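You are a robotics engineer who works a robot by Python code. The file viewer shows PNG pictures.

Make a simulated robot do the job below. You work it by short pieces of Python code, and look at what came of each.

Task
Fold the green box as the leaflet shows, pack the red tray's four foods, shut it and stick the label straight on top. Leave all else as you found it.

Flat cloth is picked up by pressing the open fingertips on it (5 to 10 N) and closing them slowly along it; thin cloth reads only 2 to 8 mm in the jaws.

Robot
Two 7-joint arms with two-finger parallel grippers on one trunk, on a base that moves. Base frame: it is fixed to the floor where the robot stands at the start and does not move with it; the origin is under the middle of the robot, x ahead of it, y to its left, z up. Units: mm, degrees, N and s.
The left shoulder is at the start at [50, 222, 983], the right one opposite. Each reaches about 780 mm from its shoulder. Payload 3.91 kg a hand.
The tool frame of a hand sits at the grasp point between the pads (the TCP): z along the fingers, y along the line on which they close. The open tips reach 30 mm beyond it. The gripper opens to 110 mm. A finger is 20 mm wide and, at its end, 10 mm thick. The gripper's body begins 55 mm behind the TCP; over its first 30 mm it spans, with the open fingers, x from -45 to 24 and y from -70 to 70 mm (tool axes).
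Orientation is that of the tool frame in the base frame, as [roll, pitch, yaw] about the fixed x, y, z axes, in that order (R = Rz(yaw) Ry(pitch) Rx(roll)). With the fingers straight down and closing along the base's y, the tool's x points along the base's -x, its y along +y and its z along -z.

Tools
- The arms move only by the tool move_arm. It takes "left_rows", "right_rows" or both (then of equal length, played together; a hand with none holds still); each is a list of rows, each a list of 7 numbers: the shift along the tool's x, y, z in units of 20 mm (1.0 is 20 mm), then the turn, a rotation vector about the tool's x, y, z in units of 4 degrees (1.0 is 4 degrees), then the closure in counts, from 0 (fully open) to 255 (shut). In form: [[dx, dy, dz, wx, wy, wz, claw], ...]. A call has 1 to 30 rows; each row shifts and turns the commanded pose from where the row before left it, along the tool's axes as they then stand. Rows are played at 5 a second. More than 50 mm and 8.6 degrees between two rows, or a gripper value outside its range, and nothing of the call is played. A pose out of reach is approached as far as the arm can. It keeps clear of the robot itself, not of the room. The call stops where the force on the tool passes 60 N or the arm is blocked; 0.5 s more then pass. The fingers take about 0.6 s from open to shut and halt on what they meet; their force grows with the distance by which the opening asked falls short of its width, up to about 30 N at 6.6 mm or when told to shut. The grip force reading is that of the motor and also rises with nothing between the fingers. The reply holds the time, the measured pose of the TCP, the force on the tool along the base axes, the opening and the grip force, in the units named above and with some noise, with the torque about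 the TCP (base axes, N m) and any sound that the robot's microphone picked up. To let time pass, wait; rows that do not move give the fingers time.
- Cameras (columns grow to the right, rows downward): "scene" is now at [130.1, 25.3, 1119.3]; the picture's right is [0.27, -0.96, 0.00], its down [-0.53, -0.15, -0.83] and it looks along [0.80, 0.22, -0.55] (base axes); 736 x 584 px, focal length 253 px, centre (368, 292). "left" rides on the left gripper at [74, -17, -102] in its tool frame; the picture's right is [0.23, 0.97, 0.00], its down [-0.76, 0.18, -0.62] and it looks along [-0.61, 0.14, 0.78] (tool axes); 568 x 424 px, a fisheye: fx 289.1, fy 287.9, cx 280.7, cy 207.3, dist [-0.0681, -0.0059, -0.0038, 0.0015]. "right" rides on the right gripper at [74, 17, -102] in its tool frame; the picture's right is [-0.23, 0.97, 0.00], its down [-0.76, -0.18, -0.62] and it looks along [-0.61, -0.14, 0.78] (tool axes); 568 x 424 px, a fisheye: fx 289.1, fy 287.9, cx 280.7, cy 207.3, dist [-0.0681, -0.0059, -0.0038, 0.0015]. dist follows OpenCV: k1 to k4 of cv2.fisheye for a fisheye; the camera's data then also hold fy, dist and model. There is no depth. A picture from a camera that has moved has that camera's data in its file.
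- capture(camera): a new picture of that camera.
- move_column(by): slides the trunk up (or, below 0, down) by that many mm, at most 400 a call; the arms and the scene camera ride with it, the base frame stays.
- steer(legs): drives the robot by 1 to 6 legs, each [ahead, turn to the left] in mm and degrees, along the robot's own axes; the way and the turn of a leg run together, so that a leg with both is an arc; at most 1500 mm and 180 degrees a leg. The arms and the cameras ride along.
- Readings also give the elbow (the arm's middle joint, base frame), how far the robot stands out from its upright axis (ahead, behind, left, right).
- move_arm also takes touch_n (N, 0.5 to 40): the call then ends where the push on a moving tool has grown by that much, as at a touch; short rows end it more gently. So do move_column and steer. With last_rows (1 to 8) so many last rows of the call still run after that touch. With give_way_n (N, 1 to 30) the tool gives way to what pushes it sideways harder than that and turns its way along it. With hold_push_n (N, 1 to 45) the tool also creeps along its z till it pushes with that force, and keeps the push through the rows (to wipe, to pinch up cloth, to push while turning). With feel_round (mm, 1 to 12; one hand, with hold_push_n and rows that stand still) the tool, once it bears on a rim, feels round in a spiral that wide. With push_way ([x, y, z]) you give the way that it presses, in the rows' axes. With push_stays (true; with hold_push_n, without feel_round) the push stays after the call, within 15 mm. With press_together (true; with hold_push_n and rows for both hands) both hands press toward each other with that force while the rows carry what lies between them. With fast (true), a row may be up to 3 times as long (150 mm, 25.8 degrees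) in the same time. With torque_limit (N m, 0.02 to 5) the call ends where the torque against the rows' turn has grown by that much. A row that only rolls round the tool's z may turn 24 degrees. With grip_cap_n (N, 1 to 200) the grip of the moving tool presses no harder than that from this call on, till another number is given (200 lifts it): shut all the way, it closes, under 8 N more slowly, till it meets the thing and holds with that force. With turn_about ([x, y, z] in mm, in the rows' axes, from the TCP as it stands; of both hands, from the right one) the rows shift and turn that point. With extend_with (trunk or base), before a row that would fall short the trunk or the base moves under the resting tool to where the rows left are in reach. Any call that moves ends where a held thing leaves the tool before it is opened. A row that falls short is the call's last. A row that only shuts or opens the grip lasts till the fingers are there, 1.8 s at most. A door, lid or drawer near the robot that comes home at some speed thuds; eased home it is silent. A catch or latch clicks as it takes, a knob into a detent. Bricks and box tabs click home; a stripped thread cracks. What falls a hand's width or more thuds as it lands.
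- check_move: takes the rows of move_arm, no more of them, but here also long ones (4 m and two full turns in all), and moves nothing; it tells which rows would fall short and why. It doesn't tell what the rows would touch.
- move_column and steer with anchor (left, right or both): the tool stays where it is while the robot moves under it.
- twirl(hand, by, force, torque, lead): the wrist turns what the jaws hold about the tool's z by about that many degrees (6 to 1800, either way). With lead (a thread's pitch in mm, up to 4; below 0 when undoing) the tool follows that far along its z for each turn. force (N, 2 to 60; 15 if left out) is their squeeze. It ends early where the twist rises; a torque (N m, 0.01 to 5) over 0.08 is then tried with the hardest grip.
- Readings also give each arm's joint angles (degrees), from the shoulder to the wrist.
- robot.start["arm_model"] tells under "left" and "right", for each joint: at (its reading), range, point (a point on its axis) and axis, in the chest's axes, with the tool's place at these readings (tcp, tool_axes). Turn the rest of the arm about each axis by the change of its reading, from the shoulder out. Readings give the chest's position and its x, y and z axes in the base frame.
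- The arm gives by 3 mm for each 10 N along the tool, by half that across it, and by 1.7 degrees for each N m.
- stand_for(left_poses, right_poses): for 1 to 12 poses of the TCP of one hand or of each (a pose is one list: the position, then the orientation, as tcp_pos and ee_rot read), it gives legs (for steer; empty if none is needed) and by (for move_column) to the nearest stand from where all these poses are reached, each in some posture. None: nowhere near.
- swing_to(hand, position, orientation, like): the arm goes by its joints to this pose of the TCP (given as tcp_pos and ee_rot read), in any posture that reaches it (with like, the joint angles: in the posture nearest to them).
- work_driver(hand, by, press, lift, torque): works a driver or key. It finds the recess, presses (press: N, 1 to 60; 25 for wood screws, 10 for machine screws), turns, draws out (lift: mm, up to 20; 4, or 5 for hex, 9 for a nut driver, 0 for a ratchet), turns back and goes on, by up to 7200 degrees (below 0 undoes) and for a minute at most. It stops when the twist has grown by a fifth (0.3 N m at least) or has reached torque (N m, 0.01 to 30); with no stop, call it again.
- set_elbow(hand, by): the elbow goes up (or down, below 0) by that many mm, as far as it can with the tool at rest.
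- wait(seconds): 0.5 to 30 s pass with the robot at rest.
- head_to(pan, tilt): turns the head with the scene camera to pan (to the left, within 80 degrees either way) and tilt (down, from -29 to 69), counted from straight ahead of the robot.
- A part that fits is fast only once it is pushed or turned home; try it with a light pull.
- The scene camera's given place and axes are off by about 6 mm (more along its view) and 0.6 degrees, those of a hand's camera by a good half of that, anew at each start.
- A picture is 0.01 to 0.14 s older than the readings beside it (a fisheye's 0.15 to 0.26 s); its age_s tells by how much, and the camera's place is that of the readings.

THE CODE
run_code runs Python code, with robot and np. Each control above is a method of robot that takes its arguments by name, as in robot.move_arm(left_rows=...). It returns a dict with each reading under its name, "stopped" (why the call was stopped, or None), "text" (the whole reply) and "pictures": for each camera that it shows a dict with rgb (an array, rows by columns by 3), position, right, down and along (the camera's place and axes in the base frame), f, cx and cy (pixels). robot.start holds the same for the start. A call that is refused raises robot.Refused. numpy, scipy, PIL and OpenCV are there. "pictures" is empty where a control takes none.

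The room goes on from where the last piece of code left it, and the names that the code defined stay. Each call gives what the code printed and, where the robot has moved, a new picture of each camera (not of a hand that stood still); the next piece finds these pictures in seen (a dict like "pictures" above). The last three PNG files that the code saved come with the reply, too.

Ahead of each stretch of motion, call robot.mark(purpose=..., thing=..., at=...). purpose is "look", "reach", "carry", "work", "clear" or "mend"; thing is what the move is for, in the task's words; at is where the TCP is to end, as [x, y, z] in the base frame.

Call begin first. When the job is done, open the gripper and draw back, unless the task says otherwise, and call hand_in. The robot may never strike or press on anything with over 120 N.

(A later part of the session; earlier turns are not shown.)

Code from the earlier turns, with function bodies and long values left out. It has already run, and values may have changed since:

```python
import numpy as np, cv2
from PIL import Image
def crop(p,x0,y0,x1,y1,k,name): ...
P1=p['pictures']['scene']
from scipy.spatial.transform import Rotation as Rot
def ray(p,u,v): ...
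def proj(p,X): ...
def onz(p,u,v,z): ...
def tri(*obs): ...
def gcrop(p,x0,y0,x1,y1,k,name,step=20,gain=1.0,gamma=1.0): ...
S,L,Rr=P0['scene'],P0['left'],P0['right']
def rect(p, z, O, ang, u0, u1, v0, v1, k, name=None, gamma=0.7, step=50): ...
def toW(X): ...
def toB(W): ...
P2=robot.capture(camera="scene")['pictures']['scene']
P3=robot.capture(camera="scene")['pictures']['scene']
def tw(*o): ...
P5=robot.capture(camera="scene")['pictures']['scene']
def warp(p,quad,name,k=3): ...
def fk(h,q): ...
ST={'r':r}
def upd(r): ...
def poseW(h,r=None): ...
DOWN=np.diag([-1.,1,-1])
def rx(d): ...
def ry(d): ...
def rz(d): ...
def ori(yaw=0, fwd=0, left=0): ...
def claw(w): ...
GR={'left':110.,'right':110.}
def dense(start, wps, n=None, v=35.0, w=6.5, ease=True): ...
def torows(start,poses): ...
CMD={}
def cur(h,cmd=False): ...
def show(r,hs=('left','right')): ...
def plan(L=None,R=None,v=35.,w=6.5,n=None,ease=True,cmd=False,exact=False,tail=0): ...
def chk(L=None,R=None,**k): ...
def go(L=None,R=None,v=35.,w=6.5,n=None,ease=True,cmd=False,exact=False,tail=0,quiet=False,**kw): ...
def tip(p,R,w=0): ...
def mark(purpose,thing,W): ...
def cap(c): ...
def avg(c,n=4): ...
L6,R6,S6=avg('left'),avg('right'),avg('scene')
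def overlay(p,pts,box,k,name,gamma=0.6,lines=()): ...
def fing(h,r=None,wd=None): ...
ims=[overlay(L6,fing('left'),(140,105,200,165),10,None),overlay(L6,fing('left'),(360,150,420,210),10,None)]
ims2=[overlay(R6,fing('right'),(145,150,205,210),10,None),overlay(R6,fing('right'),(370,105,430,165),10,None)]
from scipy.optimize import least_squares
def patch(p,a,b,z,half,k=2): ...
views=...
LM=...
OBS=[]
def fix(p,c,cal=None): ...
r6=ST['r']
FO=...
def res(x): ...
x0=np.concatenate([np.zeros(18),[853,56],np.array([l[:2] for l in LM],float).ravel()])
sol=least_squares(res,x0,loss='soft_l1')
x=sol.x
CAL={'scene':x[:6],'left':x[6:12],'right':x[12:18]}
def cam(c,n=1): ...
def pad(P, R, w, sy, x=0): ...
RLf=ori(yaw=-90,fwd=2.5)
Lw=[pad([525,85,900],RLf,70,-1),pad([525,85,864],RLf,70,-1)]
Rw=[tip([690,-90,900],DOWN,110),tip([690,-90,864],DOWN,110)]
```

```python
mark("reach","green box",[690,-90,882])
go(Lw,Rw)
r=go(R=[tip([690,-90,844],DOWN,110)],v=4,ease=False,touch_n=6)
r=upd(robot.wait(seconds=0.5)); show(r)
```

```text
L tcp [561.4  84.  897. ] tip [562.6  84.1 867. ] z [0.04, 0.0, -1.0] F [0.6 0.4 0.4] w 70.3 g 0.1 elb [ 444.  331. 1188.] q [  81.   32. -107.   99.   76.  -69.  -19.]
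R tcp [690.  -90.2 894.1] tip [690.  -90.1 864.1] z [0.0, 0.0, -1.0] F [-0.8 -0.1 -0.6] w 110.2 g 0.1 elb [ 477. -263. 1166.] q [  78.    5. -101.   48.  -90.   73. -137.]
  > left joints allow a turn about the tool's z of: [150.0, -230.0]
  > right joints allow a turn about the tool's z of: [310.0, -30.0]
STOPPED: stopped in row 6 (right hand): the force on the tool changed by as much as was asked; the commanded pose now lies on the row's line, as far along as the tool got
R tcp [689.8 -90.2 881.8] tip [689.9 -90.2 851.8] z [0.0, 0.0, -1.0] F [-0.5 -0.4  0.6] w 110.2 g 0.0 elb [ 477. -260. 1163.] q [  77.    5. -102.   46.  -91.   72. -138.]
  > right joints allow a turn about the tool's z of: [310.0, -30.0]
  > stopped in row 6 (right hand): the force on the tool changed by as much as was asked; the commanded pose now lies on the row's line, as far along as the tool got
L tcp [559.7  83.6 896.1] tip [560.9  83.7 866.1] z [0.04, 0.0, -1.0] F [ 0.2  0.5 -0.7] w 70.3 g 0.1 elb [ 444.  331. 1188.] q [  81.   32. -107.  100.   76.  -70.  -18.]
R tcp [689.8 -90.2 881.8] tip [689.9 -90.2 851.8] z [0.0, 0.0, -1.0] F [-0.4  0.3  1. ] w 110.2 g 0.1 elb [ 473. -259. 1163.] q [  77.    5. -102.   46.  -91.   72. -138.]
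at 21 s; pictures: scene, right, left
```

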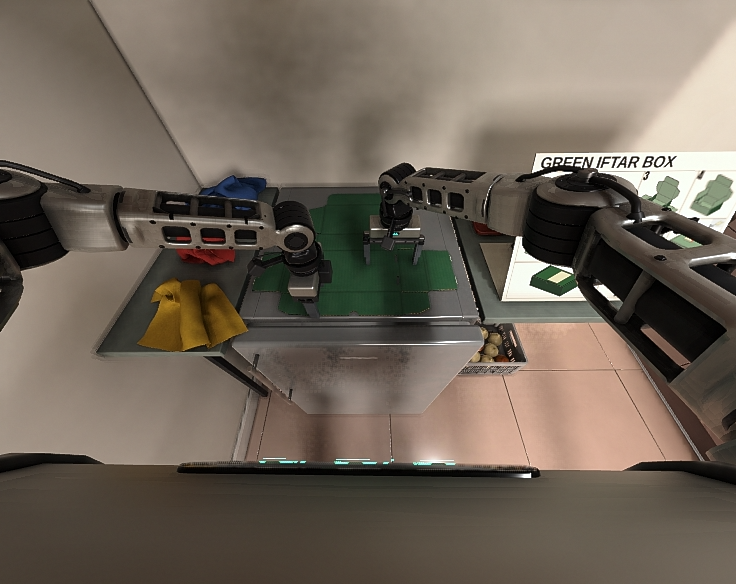

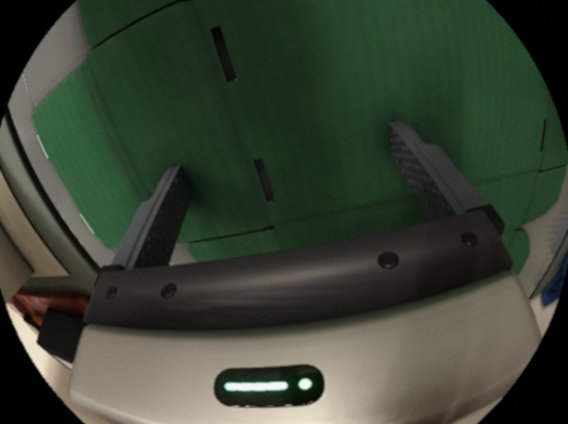

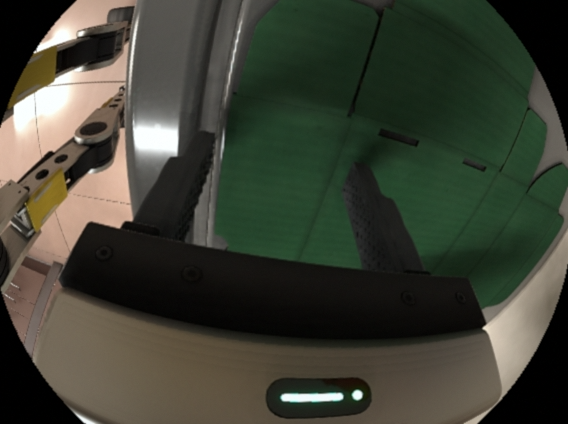

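```python
mark("work","green box",[690,-90,878])
go(R=[tip([690,-90,846.5],DOWN,110)],n=2,tail=2)
mark("reach","green box front wall",[561,85,882])
r=go(L=[pad([525,85,846.5],RLf,70,-1)],v=3,ease=False,touch_n=3)
r=upd(robot.wait(seconds=0.5)); show(r)
def ridge(h,sy,r=None):
    r=r or ST['r'];p,R=poseW(h,r);return p+R@np.array([0,sy*(r[h+'_gripper_width']/2+1.3),30])
print(ridge('left',-1))
p=cam('left'); rect(p,851.7,(0,0),15.6,490,620,30,190,7,'a.png',gamma=0.5,step=10);
```

```text
R tcp [690.3 -90.  881.7] tip [690.4 -90.  851.7] z [0.0, 0.0, -1.0] F [-1.4 -0.4  9.8] w 109.6 g 0.0 elb [ 473. -258. 1161.] q [  77.    4. -102.   45.  -91.   72. -138.]
  > right joints allow a turn about the tool's z of: [310.0, -30.0]
STOPPED: stopped in row 7 (left hand): the force on the tool changed by as much as was asked; the commanded pose now lies on the row's line, as far along as the tool got
L tcp [562.   84.4 880.9] tip [563.1  84.5 850.9] z [0.04, 0.0, -1.0] F [-0.  -0.1 -0.3] w 70.3 g 0.0 elb [ 447.  330. 1180.] q [  80.   32. -108.   98.   75.  -68.  -19.]
  > left joints allow a turn about the tool's z of: [150.0, -200.0]
  > stopped in row 7 (left hand): the force on the tool changed by as much as was asked; the commanded pose now lies on the row's line, as far along as the tool got
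L tcp [561.9  84.3 880.9] tip [563.   84.4 850.9] z [0.04, 0.0, -1.0] F [-0.2 -0.1  0. ] w 70.3 g 0.1 elb [ 447.  330. 1180.] q [  80.   32. -108.   98.   75.  -68.  -19.]
R tcp [691.7 -89.4 884.4] tip [691.8 -89.4 854.4] z [0.0, 0.0, -1.0] F [-0.3 -1.3  2.5] w 110.3 g 0.1 elb [ 473. -258. 1161.] q [  77.    4. -102.   45.  -91.   72. -138.]
[526.6  84.5 849.5]
at 25 s; pictures: scene, left, a.png
```

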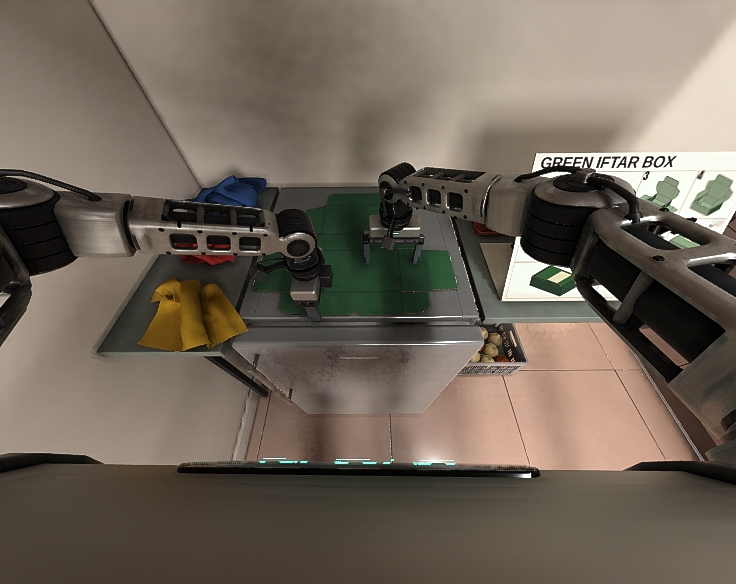

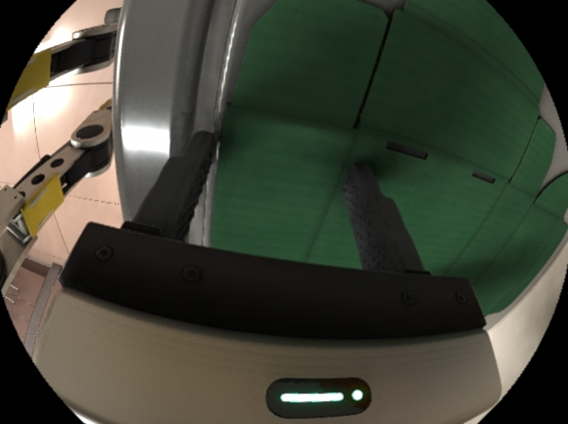

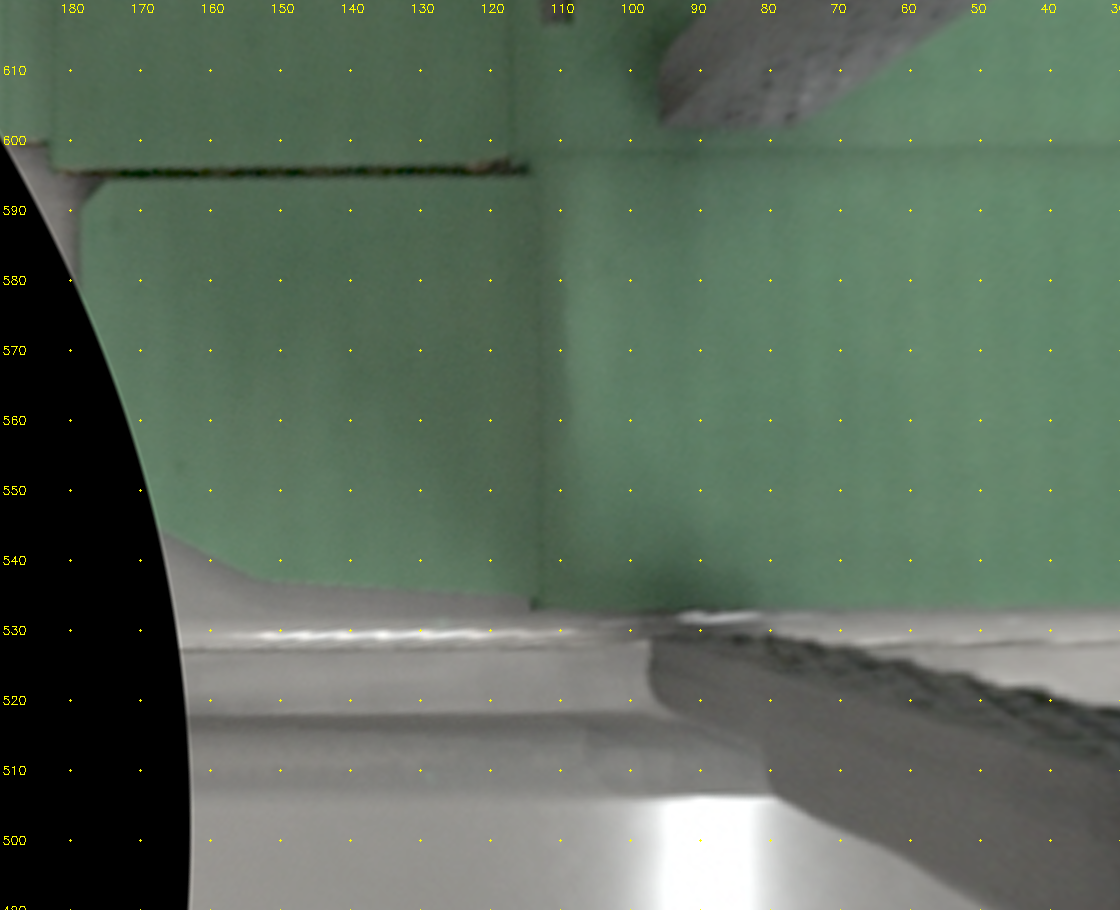

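```python
print(ST['r']['text'])
for i in range(3):
    r=upd(robot.wait(seconds=0.5)); print(r['chest position'],r['chest axes'],r['robot x, y, heading'],poseW('right')[0],poseW('left')[0],r['right_wrist_force'],r['left_wrist_force'])
print(r6['chest position'],r6['chest axes'],r6['robot x, y, heading'])
```

```text
time_s: 24.7
left_tcp_pos: [518.5, 232.3, 880.9]
left_ee_rot: [177.8, -0.2, 105.5]
left_wrist_force: [-0.2, -0.2, 0.0]
left_mean force: [-0.01, 0.18, 0.16]
left_moment: [-0.02, -0.02, 0.01]
left_gripper_width: 70.3
left_finger_force: 0.1
left_joint angles: [79.5, 31.6, -107.5, 97.7, 74.9, -68.1, -19.0]
left_elbow: [341.5, 437.6, 1180.5]
right_tcp_pos: [690.3, 99.9, 884.4]
right_ee_rot: [-180.0, 0.1, -164.2]
right_wrist_force: [0.1, -1.3, 2.5]
right_mean force: [0.07, 0.13, 2.26]
right_moment: [0.03, 0.05, -0.05]
right_gripper_width: 110.3
right_finger_force: 0.1
right_joint angles: [76.9, 4.2, -101.6, 45.0, -90.7, 71.9, -138.2]
right_elbow: [525.3, -121.0, 1161.0]
trunk travel left (down, up): [-476.0, 7.0]
robot x, y, heading: [137.2, 4.5, 15.4]
stands out: [604.0, 293.0, 429.0, 294.0]
chest position: [139.2, 5.7, 1233.2]
chest axes: [[0.9645, 0.2641, 0.0002], [-0.2641, 0.9645, 0.0], [-0.0002, -0.0001, 1.0]]
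head pan, tilt: [0.0, 54.9]
[139.2, 5.7, 1233.2] [[0.9645, 0.2642, 0.0003], [-0.2642, 0.9645, 0.0], [-0.0002, -0.0001, 1.0]] [137.2, 4.5, 15.4] [691.7 -89.4 884.4] [561.9  84.3 880.8] [-0.1, 0.4, 3.1] [-0.2, 0.2, -0.4]
[139.2, 5.7, 1233.2] [[0.9645, 0.2642, 0.0003], [-0.2642, 0.9645, 0.0], [-0.0002, -0.0001, 1.0]] [137.2, 4.5, 15.4] [691.7 -89.4 884.4] [561.9  84.3 880.9] [-0.1, -0.8, 2.9] [-0.3, -0.4, 0.1]
[139.2, 5.7, 1233.2] [[0.9645, 0.2642, 0.0003], [-0.2642, 0.9645, 0.0], [-0.0002, -0.0001, 1.0]] [137.2, 4.5, 15.4] [691.7 -89.4 884.4] [561.9  84.3 880.9] [0.5, -0.5, 2.0] [0.0, 1.0, 0.3]
[140.9, 5.4, 1235.5] [[0.9646, 0.2639, 0.0], [-0.2639, 0.9646, -0.0001], [0.0, 0.0001, 1.0]] [137.0, 4.5, 15.4]
at 26 s; pictures: scene
```

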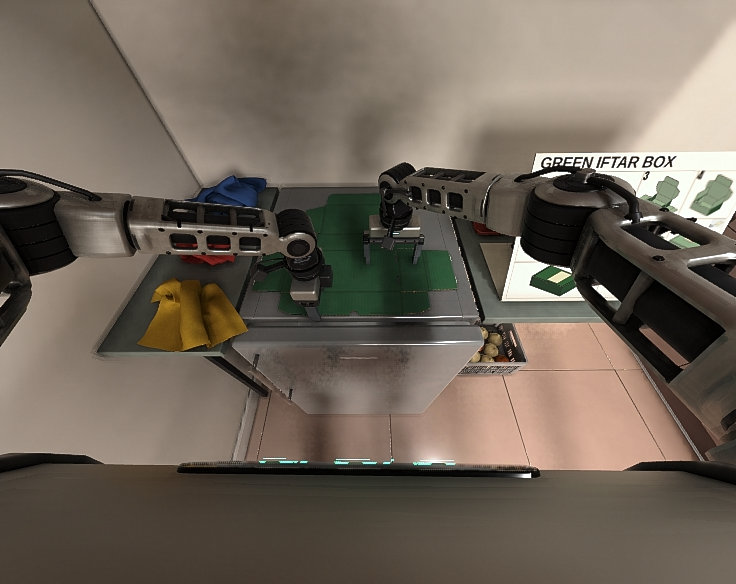

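```python
p=cam('right',3); rect(p,851.7,(0,0),15.6,580,760,-260,130,3.3,'a.png',gamma=0.5,step=10);
print(toW(p['position']), seen.keys())
```

```text
[620.6 -76.  985.5] dict_keys(['scene', 'right', 'left'])
at 26 s; pictures: a.png
```

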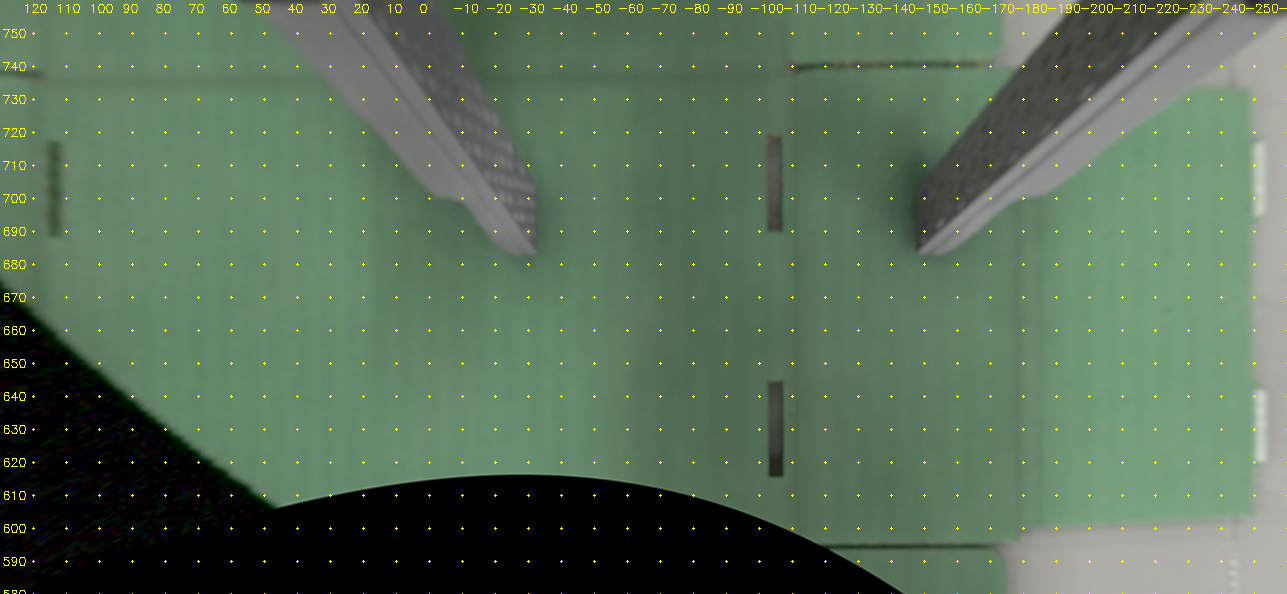

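```python
A=seen['right']; Bp=cap('right')
print(toW(A['position']),toW(Bp['position']))
ga=cv2.cvtColor(np.asarray(A['rgb']),cv2.COLOR_RGB2GRAY).astype(np.float32); gb=cv2.cvtColor(np.asarray(Bp['rgb']),cv2.COLOR_RGB2GRAY).astype(np.float32)
def shift(ga,gb,u,v,h=18):
    T=ga[v-h:v+h,u-h:u+h];I=gb[max(v-h-10,0):v+h+10,u-h-10:u+h+10];m=cv2.matchTemplate(I,T,cv2.TM_CCOEFF_NORMED);_,mx,_,l=cv2.minMaxLoc(m);return l[0]-10,l[1]-10,round(mx,2)
for u,v in [(228,70),(218,35),(265,180),(272,228),(42,146),(86,222),(538,135),(395,130),(180,175)]: print(u,v,shift(ga,gb,u,v))
Image.fromarray(np.hstack([np.clip(255*(np.asarray(q['rgb'])/255)**0.6,0,255).astype(np.uint8) for q in (A,Bp)])).save('a.png')
```

```text
[616.5 -73.8 984.8] [616.5 -73.8 984.8]
228 70 (0, 0, 0.99)
218 35 (0, 0, 1.0)
265 180 (0, 0, 0.99)
272 228 (0, 0, 0.98)
42 146 (0, 0, 1.0)
86 222 (0, 0, 1.0)
538 135 (0, 0, 0.99)
395 130 (0, 0, 0.99)
180 175 (0, 0, 1.0)
at 26 s; pictures: a.png
```

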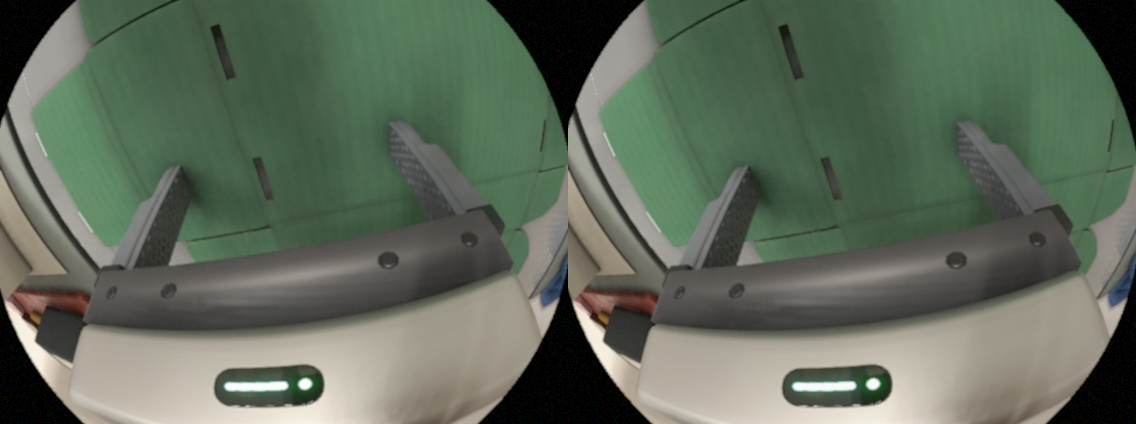

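```python
def still(h,n): return {h+'_rows':[[0,0,0,0,0,0,claw(GR[h])]]*n}
def hold(h,N,n=4,**k):
    r=upd(robot.move_arm(**still(h,n),hold_push_n=N,push_stays=True,**k)); show(r,(h,)); return r
def rel(h,d,w=None,cmd=False):
    p,R,wd=cur(h,cmd); return (p+np.array(d,float),R,wd if w is None else w)
mark("work","green box",[691,-90,881])
hold('right',15,6)
mark("work","green box front wall",[568,85,881])
r=go(L=[rel('left',[8,0,0.2])],v=1.0,ease=False,touch_n=3)
r=upd(robot.wait(seconds=0.5)); show(r); print(ridge('left',-1),r['left_mean force'],r['chest position'])
p=cam('left'); rect(p,851.7,(0,0),15.6,490,620,30,190,7,'a.png',gamma=0.5,step=10);
```

```text
R tcp [691.7 -89.4 884.2] tip [691.8 -89.4 854.2] z [0.0, 0.0, -1.0] F [-3.2 -1.9 13.8] w 110.3 g 0.0 elb [ 474. -255. 1161.] q [  77.    4. -102.   44.  -91.   72. -139.]
  > right joints allow a turn about the tool's z of: [310.0, -30.0]
STOPPED: stopped in row 9 (left hand): the force on the tool changed by as much as was asked; the commanded pose now lies on the row's line, as far along as the tool got
L tcp [566.   86.7 881.8] tip [567.2  86.8 851.8] z [0.04, 0.01, -1.0] F [-1.6  1.   1. ] w 70.5 g 0.8 elb [ 445.  327. 1180.] q [  79.   31. -107.   96.   75.  -68.  -20.]
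  > left joints allow a turn about the tool's z of: [150.0, -200.0]
  > stopped in row 9 (left hand): the force on the tool changed by as much as was asked; the commanded pose now lies on the row's line, as far along as the tool got
L tcp [566.   86.7 881.8] tip [567.2  86.9 851.8] z [0.04, 0.01, -1.0] F [-0.6  1.7  1.2] w 70.4 g 0.5 elb [ 445.  327. 1180.] q [  79.   31. -107.   96.   75.  -68.  -20.]
R tcp [692.2 -89.3 884.2] tip [692.4 -89.3 854.2] z [0.01, -0.0, -1.0] F [-1.4 -1.6 14.7] w 110.3 g 0.0 elb [ 476. -256. 1162.] q [  77.    4. -102.   44.  -91.   72. -138.]
[530.7  87.  850.4] [-1.07, 0.7, 0.61] [138.8, 5.8, 1233.9]
at 31 s; pictures: scene, left, a.png
```

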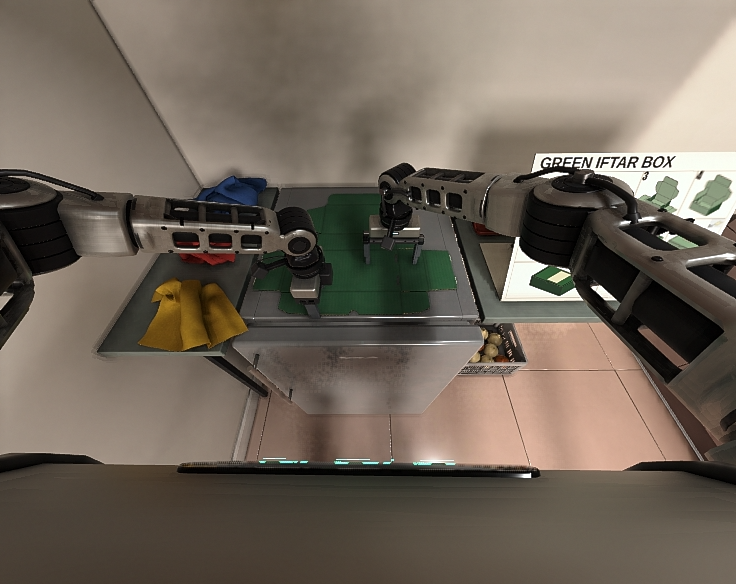

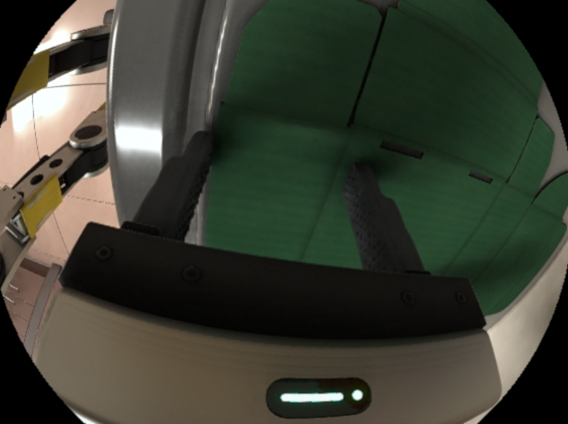

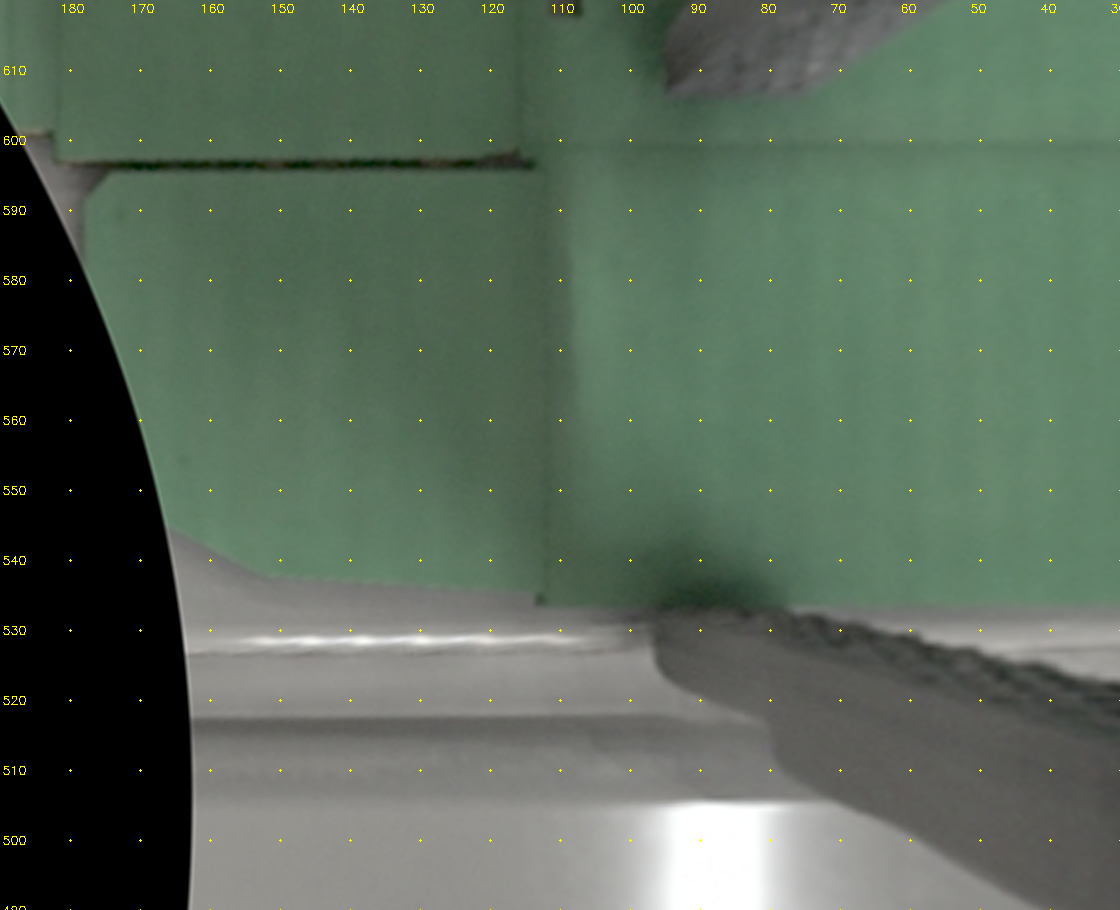

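```python
c0=cur('left'); CMD['left']=c0
def arcp(c0,Lr,r_,th,dirv): 
    return (c0[0]+np.array(dirv,float)*(Lr-r_*np.cos(np.radians(th)))+np.array([0,0,r_*np.sin(np.radians(th))]),c0[1],c0[2])
pts=[arcp(c0,65.5,r_,th,[1,0,0]) for r_,th in [(64.5,0),(64.3,1.5),(64.3,4),(64.2,8),(64.1,13),(64,18),(63.8,24),(63.5,30)]]
mark("work","green box front wall",pts[-1][0])
r=go(L=pts,exact=True,cmd=True,tail=3); print(r['left_mean force'],r['right_wrist_force'])
```

```text
L tcp [577.8  83.6 912.9] tip [579.   83.7 882.9] z [0.04, 0.0, -1.0] F [-0.4  0.9  0. ] w 70.4 g 0.1 elb [ 447.  329. 1194.] q [  82.   32. -105.   96.   79.  -71.  -22.]
  > left joints allow a turn about the tool's z of: [150.0, -200.0]
[-0.09, -0.09, -0.08] [-0.6, -1.7, 15.3]
at 33 s; pictures: scene, left
```

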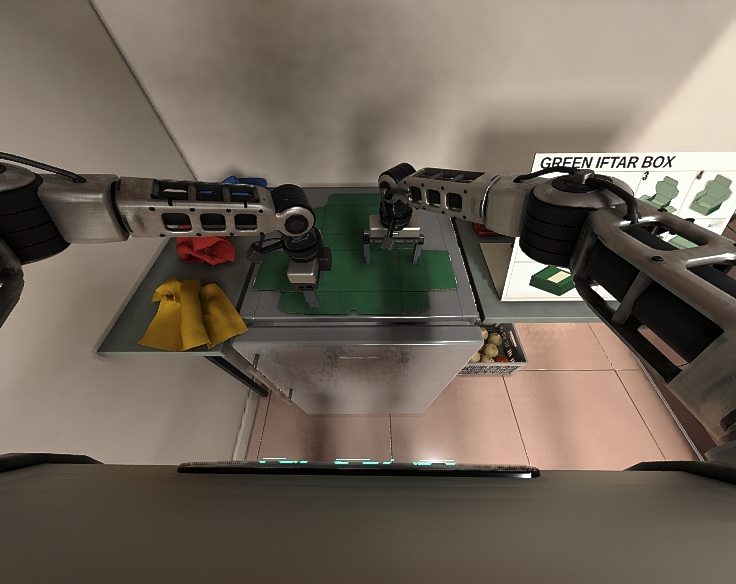

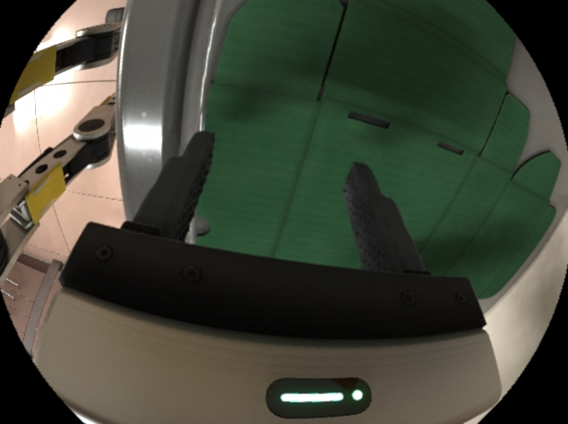

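```python
p=cam('left',3); rect(p,851.7,(0,0),15.6,490,660,-40,190,5,'a.png',gamma=0.5,step=10);
rect(cam('scene',3),851.7,(0,0),15.6,490,1020,-280,280,2.0,'c.png',gamma=0.6);
print(ST['r']['text'])
```

```text
time_s: 33.4
left_tcp_pos: [534.0, 235.9, 912.9]
left_ee_rot: [177.6, -0.2, 105.5]
left_wrist_force: [-0.6, 0.8, 0.0]
left_mean force: [-0.09, -0.09, -0.08]
left_moment: [-0.01, -0.01, -0.01]
left_gripper_width: 70.4
left_finger_force: 0.1
left_joint angles: [82.3, 31.6, -104.8, 96.4, 78.7, -71.4, -22.0]
left_elbow: [342.3, 437.5, 1194.2]
right_tcp_pos: [690.7, 100.1, 884.2]
right_ee_rot: [-180.0, 0.3, -164.4]
right_wrist_force: [-0.6, -1.7, 15.3]
right_mean force: [-0.39, -1.68, 15.02]
right_still pressing with: 15
right_moment: [-0.04, 0.06, -0.14]
right_gripper_width: 110.3
right_finger_force: 0.0
right_joint angles: [76.8, 4.0, -101.5, 44.4, -90.8, 71.7, -138.3]
right_elbow: [528.2, -121.4, 1163.5]
left joints allow a turn about the tool's z of: [150.0, -200.0]
trunk travel left (down, up): [-476.0, 7.0]
robot x, y, heading: [137.2, 4.5, 15.4]
stands out: [604.0, 293.0, 428.0, 293.0]
chest position: [139.0, 5.7, 1233.9]
chest axes: [[0.9645, 0.2641, 0.0014], [-0.2641, 0.9645, 0.0], [-0.0014, -0.0004, 1.0]]
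head pan, tilt: [0.0, 54.9]
at 33 s; pictures: a.png, c.png
```

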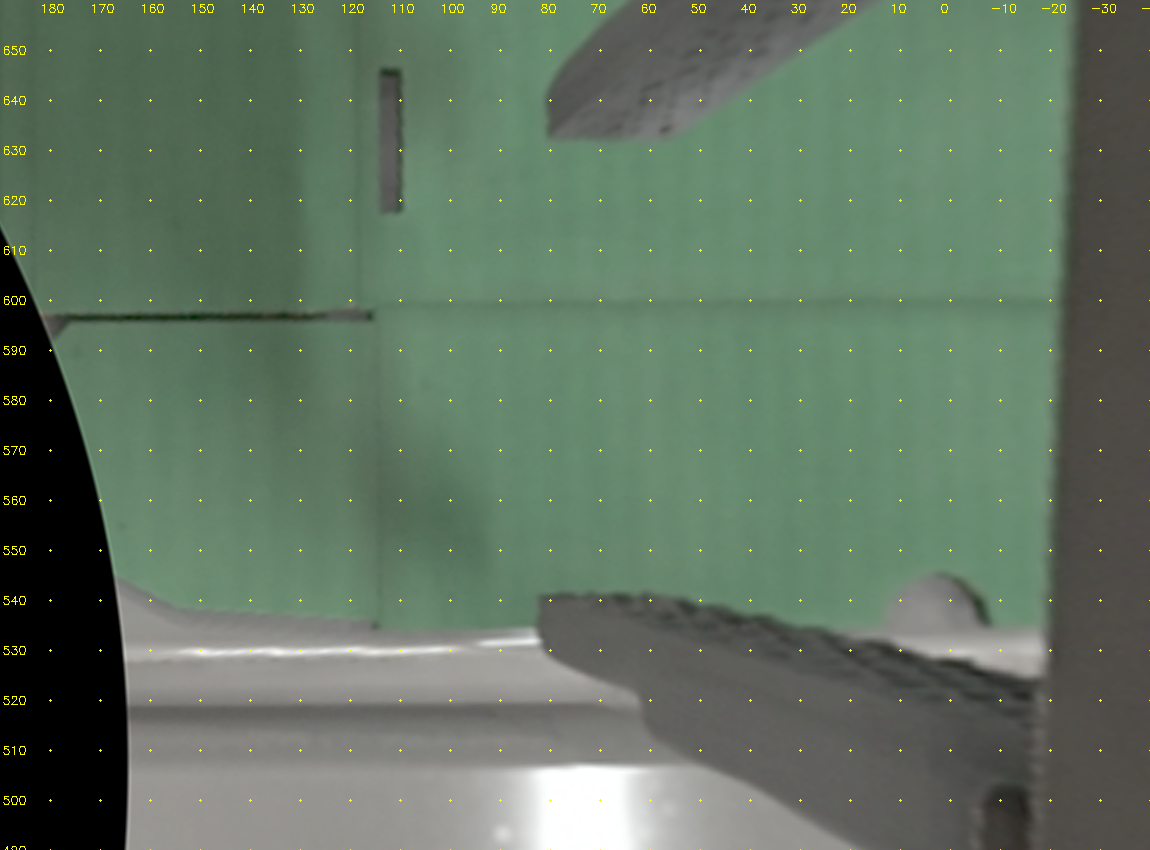

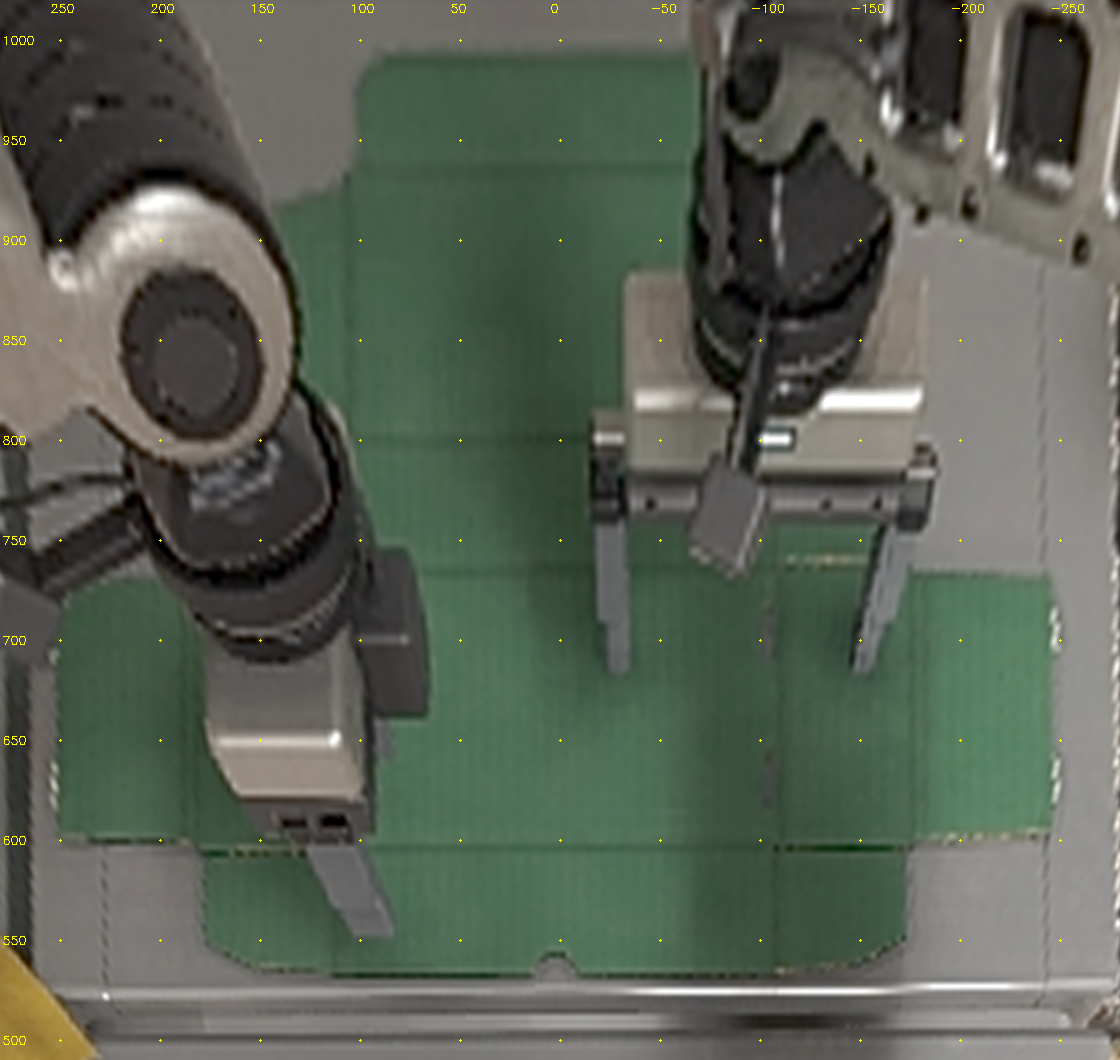

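```python
def mf(r,h): return toW(r[h+'_mean force']) if h+'_mean force' in r else toW(r[h+'_wrist_force'])
def off(c,d,w=None): return (c[0]+np.array(d,float),c[1],c[2] if w is None else w)
def step(h,d,n=1,tail=3,w=None,quiet=True,**k):
    r=go(**{h[0].upper():[off(cur(h,True),d,w)]},n=n,cmd=True,tail=tail,ease=False,quiet=True,**k)
    o='right' if h=='left' else 'left'
    print(h[0],'d',d,'pos',poseW(h)[0],'F',mf(r,h),'w',r[h+'_gripper_width'],'| other F',mf(r,o),'M',np.round(toW(r[o+'_moment']),2).tolist(),r['stopped'] or '',[l for l in r['text'].split('\n') if 'sound' in l or 'heard' in l])
    return r
mark("mend","green box front wall",c0[0])
hold('right',22,4)
go(L=[off(c0,[-2,0,15]),off(c0,[-2,0,4])],cmd=True,quiet=True)
r=step('left',[0,0,-8],n=4,tail=0,touch_n=2.5)
r=step('left',[7,0,0.2],n=4)
```

```text
R tcp [692.2 -89.3 884.2] tip [692.3 -89.3 854.2] z [0.01, -0.0, -1.0] F [-3.2 -2.8 21. ] w 110.3 g 0.2 elb [ 471. -256. 1160.] q [  77.    4. -101.   44.  -91.   72. -139.]
  > right joints allow a turn about the tool's z of: [310.0, -30.0]
l d [0, 0, -8] pos [565.2  84.6 882. ] F [0.9 0.3 0.3] w 70.4 | other F [-2.5 -2.7 21.1] M [-0.07, 0.15, -0.14] stopped in row 4 (left hand): the force on the tool changed by as much as was asked; the commanded pose now lies on the row's line, as far along as the tool got []
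l d [7, 0, 0.2] pos [569.1  85.8 881.1] F [-7.2  2.3  2.3] w 71.1 | other F [-0.6 -2.  21.8] M [-0.05, 0.12, -0.26]  []
at 38 s; pictures: scene, left
```

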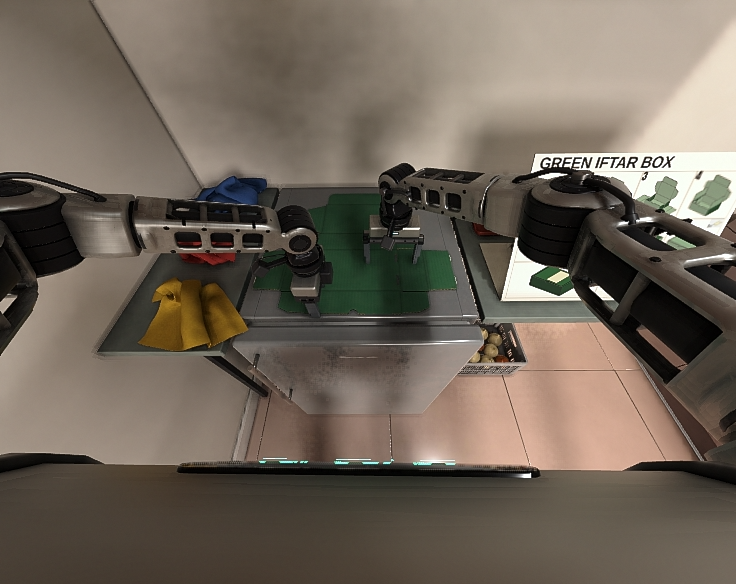

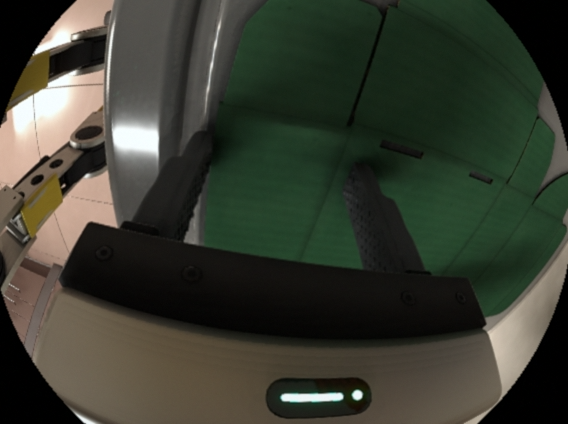

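```python
mark("work","green box front wall",cur('left',True)[0]+[0,0,5])
c1=cur('left',True)
r=step('left',[0.3,0,5],n=3,tail=4)
```

```text
l d [0.3, 0, 5] pos [569.6  86.  884.5] F [-4.7  1.7 -1.8] w 71.1 | other F [-0.8 -1.6 22. ] M [-0.02, 0.12, -0.32]  []
at 40 s; pictures: scene, left
```

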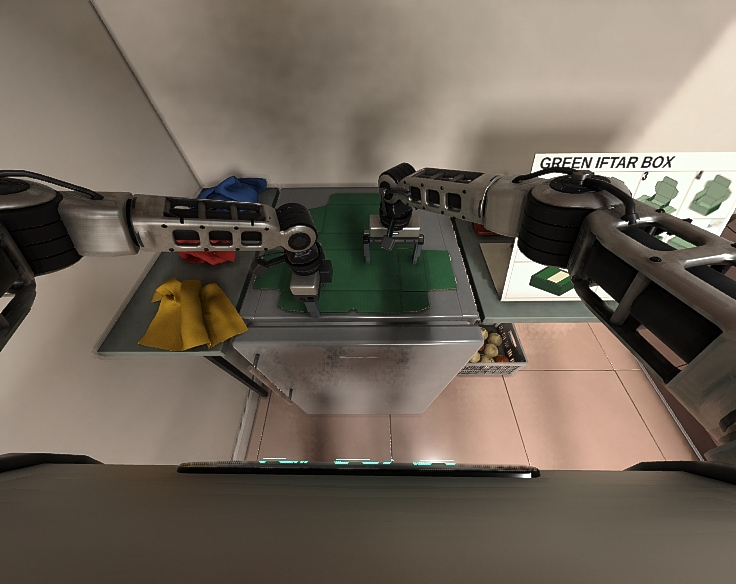

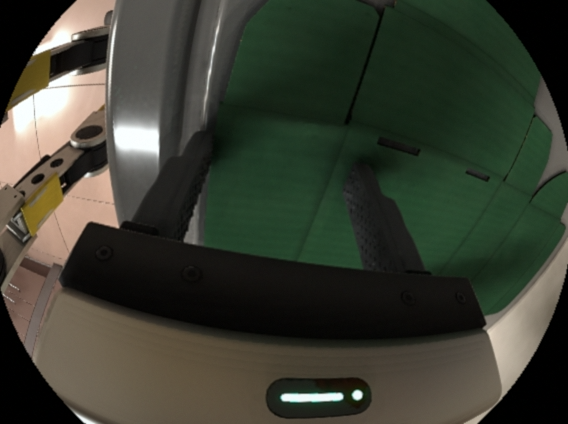

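```python
c1=off(c1,[0,0,1.5])
pts=[arcp(c1,65.5,r_,th,[1,0,0]) for r_,th in [(64.3,3.5),(64,7),(63.8,11),(63.7,15),(63.6,20)]]
mark("work","green box front wall",pts[-1][0])
r=go(L=pts,exact=True,cmd=True,tail=4); print(mf(r,'left'),mf(r,'right'))
```

```text
L tcp [578.   85.6 904.5] tip [579.3  85.7 874.5] z [0.04, 0.0, -1.0] F [-0.2 -0.6  0.5] w 70.6 g 0.1 elb [ 448.  328. 1189.] q [  81.   32. -104.   96.   78.  -71.  -22.]
  > left joints allow a turn about the tool's z of: [150.0, -200.0]
[ 0.3 -0.   0.1] [ 0.3 -1.  22.3]
at 41 s; pictures: scene, left
```

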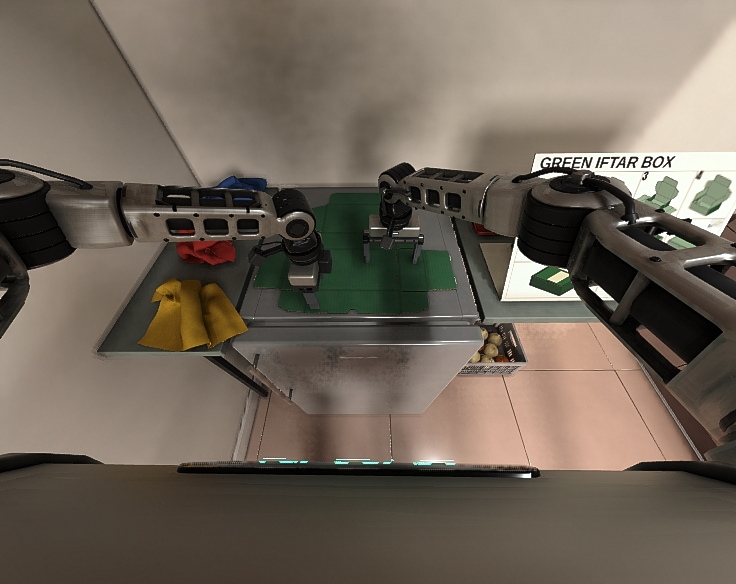

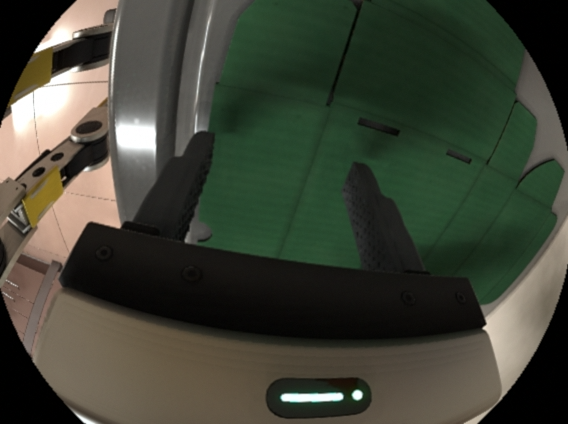

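```python
p=cam('left',3); rect(p,851.7,(0,0),15.6,490,660,-40,190,5,'a.png',gamma=0.5,step=10);
rect(cam('scene',3),851.7,(0,0),15.6,490,1020,-280,280,2.0,'c.png',gamma=0.6);
rect(cam('right',3),851.7,(0,0),15.6,540,760,-260,130,3.3,'b.png',gamma=0.5,step=10);
```

```text
at 41 s; pictures: a.png, c.png, b.png
```

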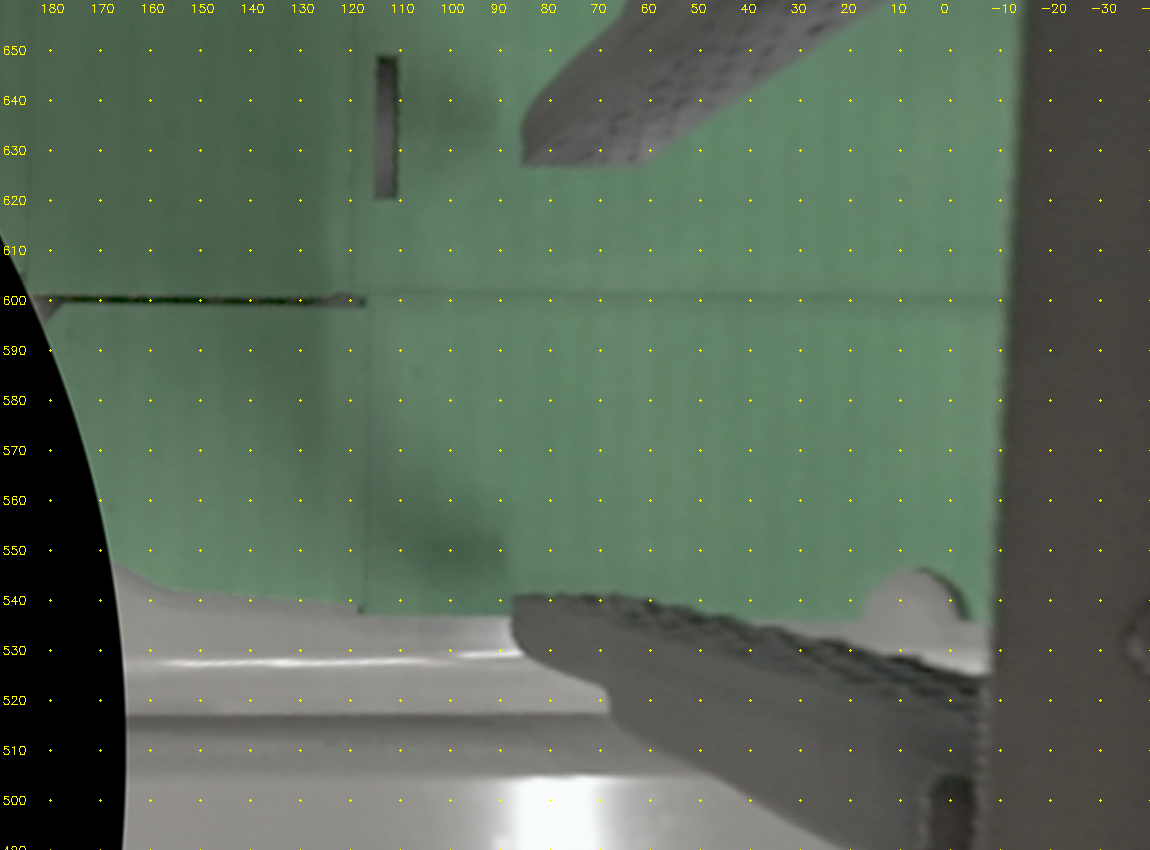

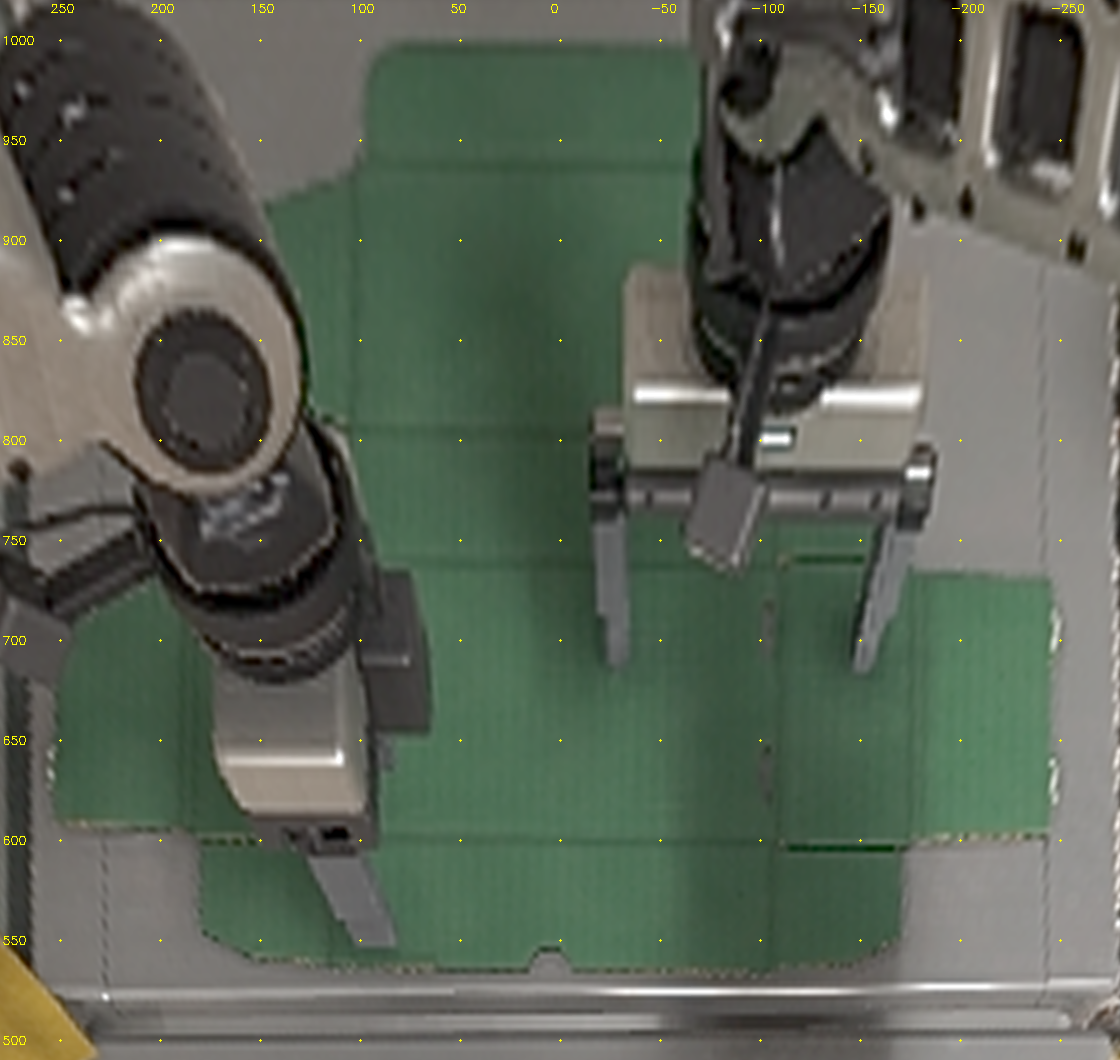

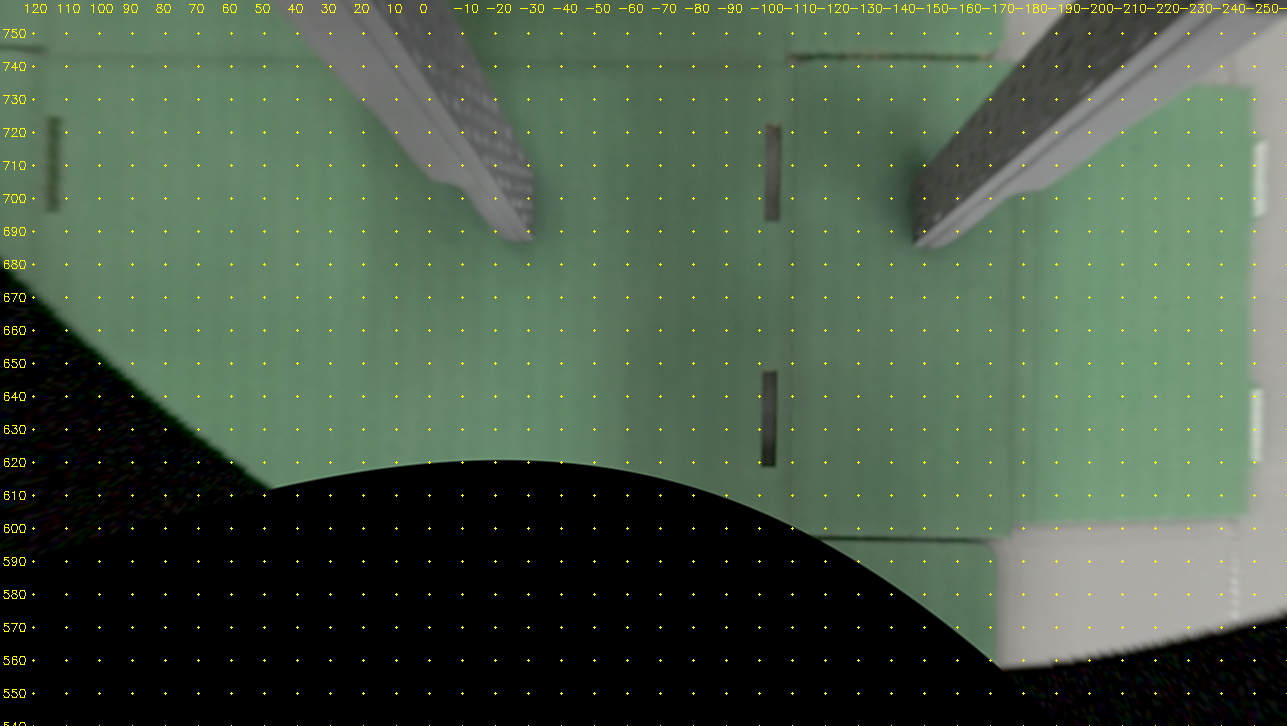

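```python
gcrop(R6,150,0,330,130,6,'a.png',gamma=0.7,step=10)
gcrop(S6,430,295,510,360,12,'b.png',gamma=0.7,step=10)
gcrop(P1,280,305,350,365,14,'c.png',gamma=0.7,step=10)
```

```text
at 41 s; pictures: a.png, b.png, c.png
```

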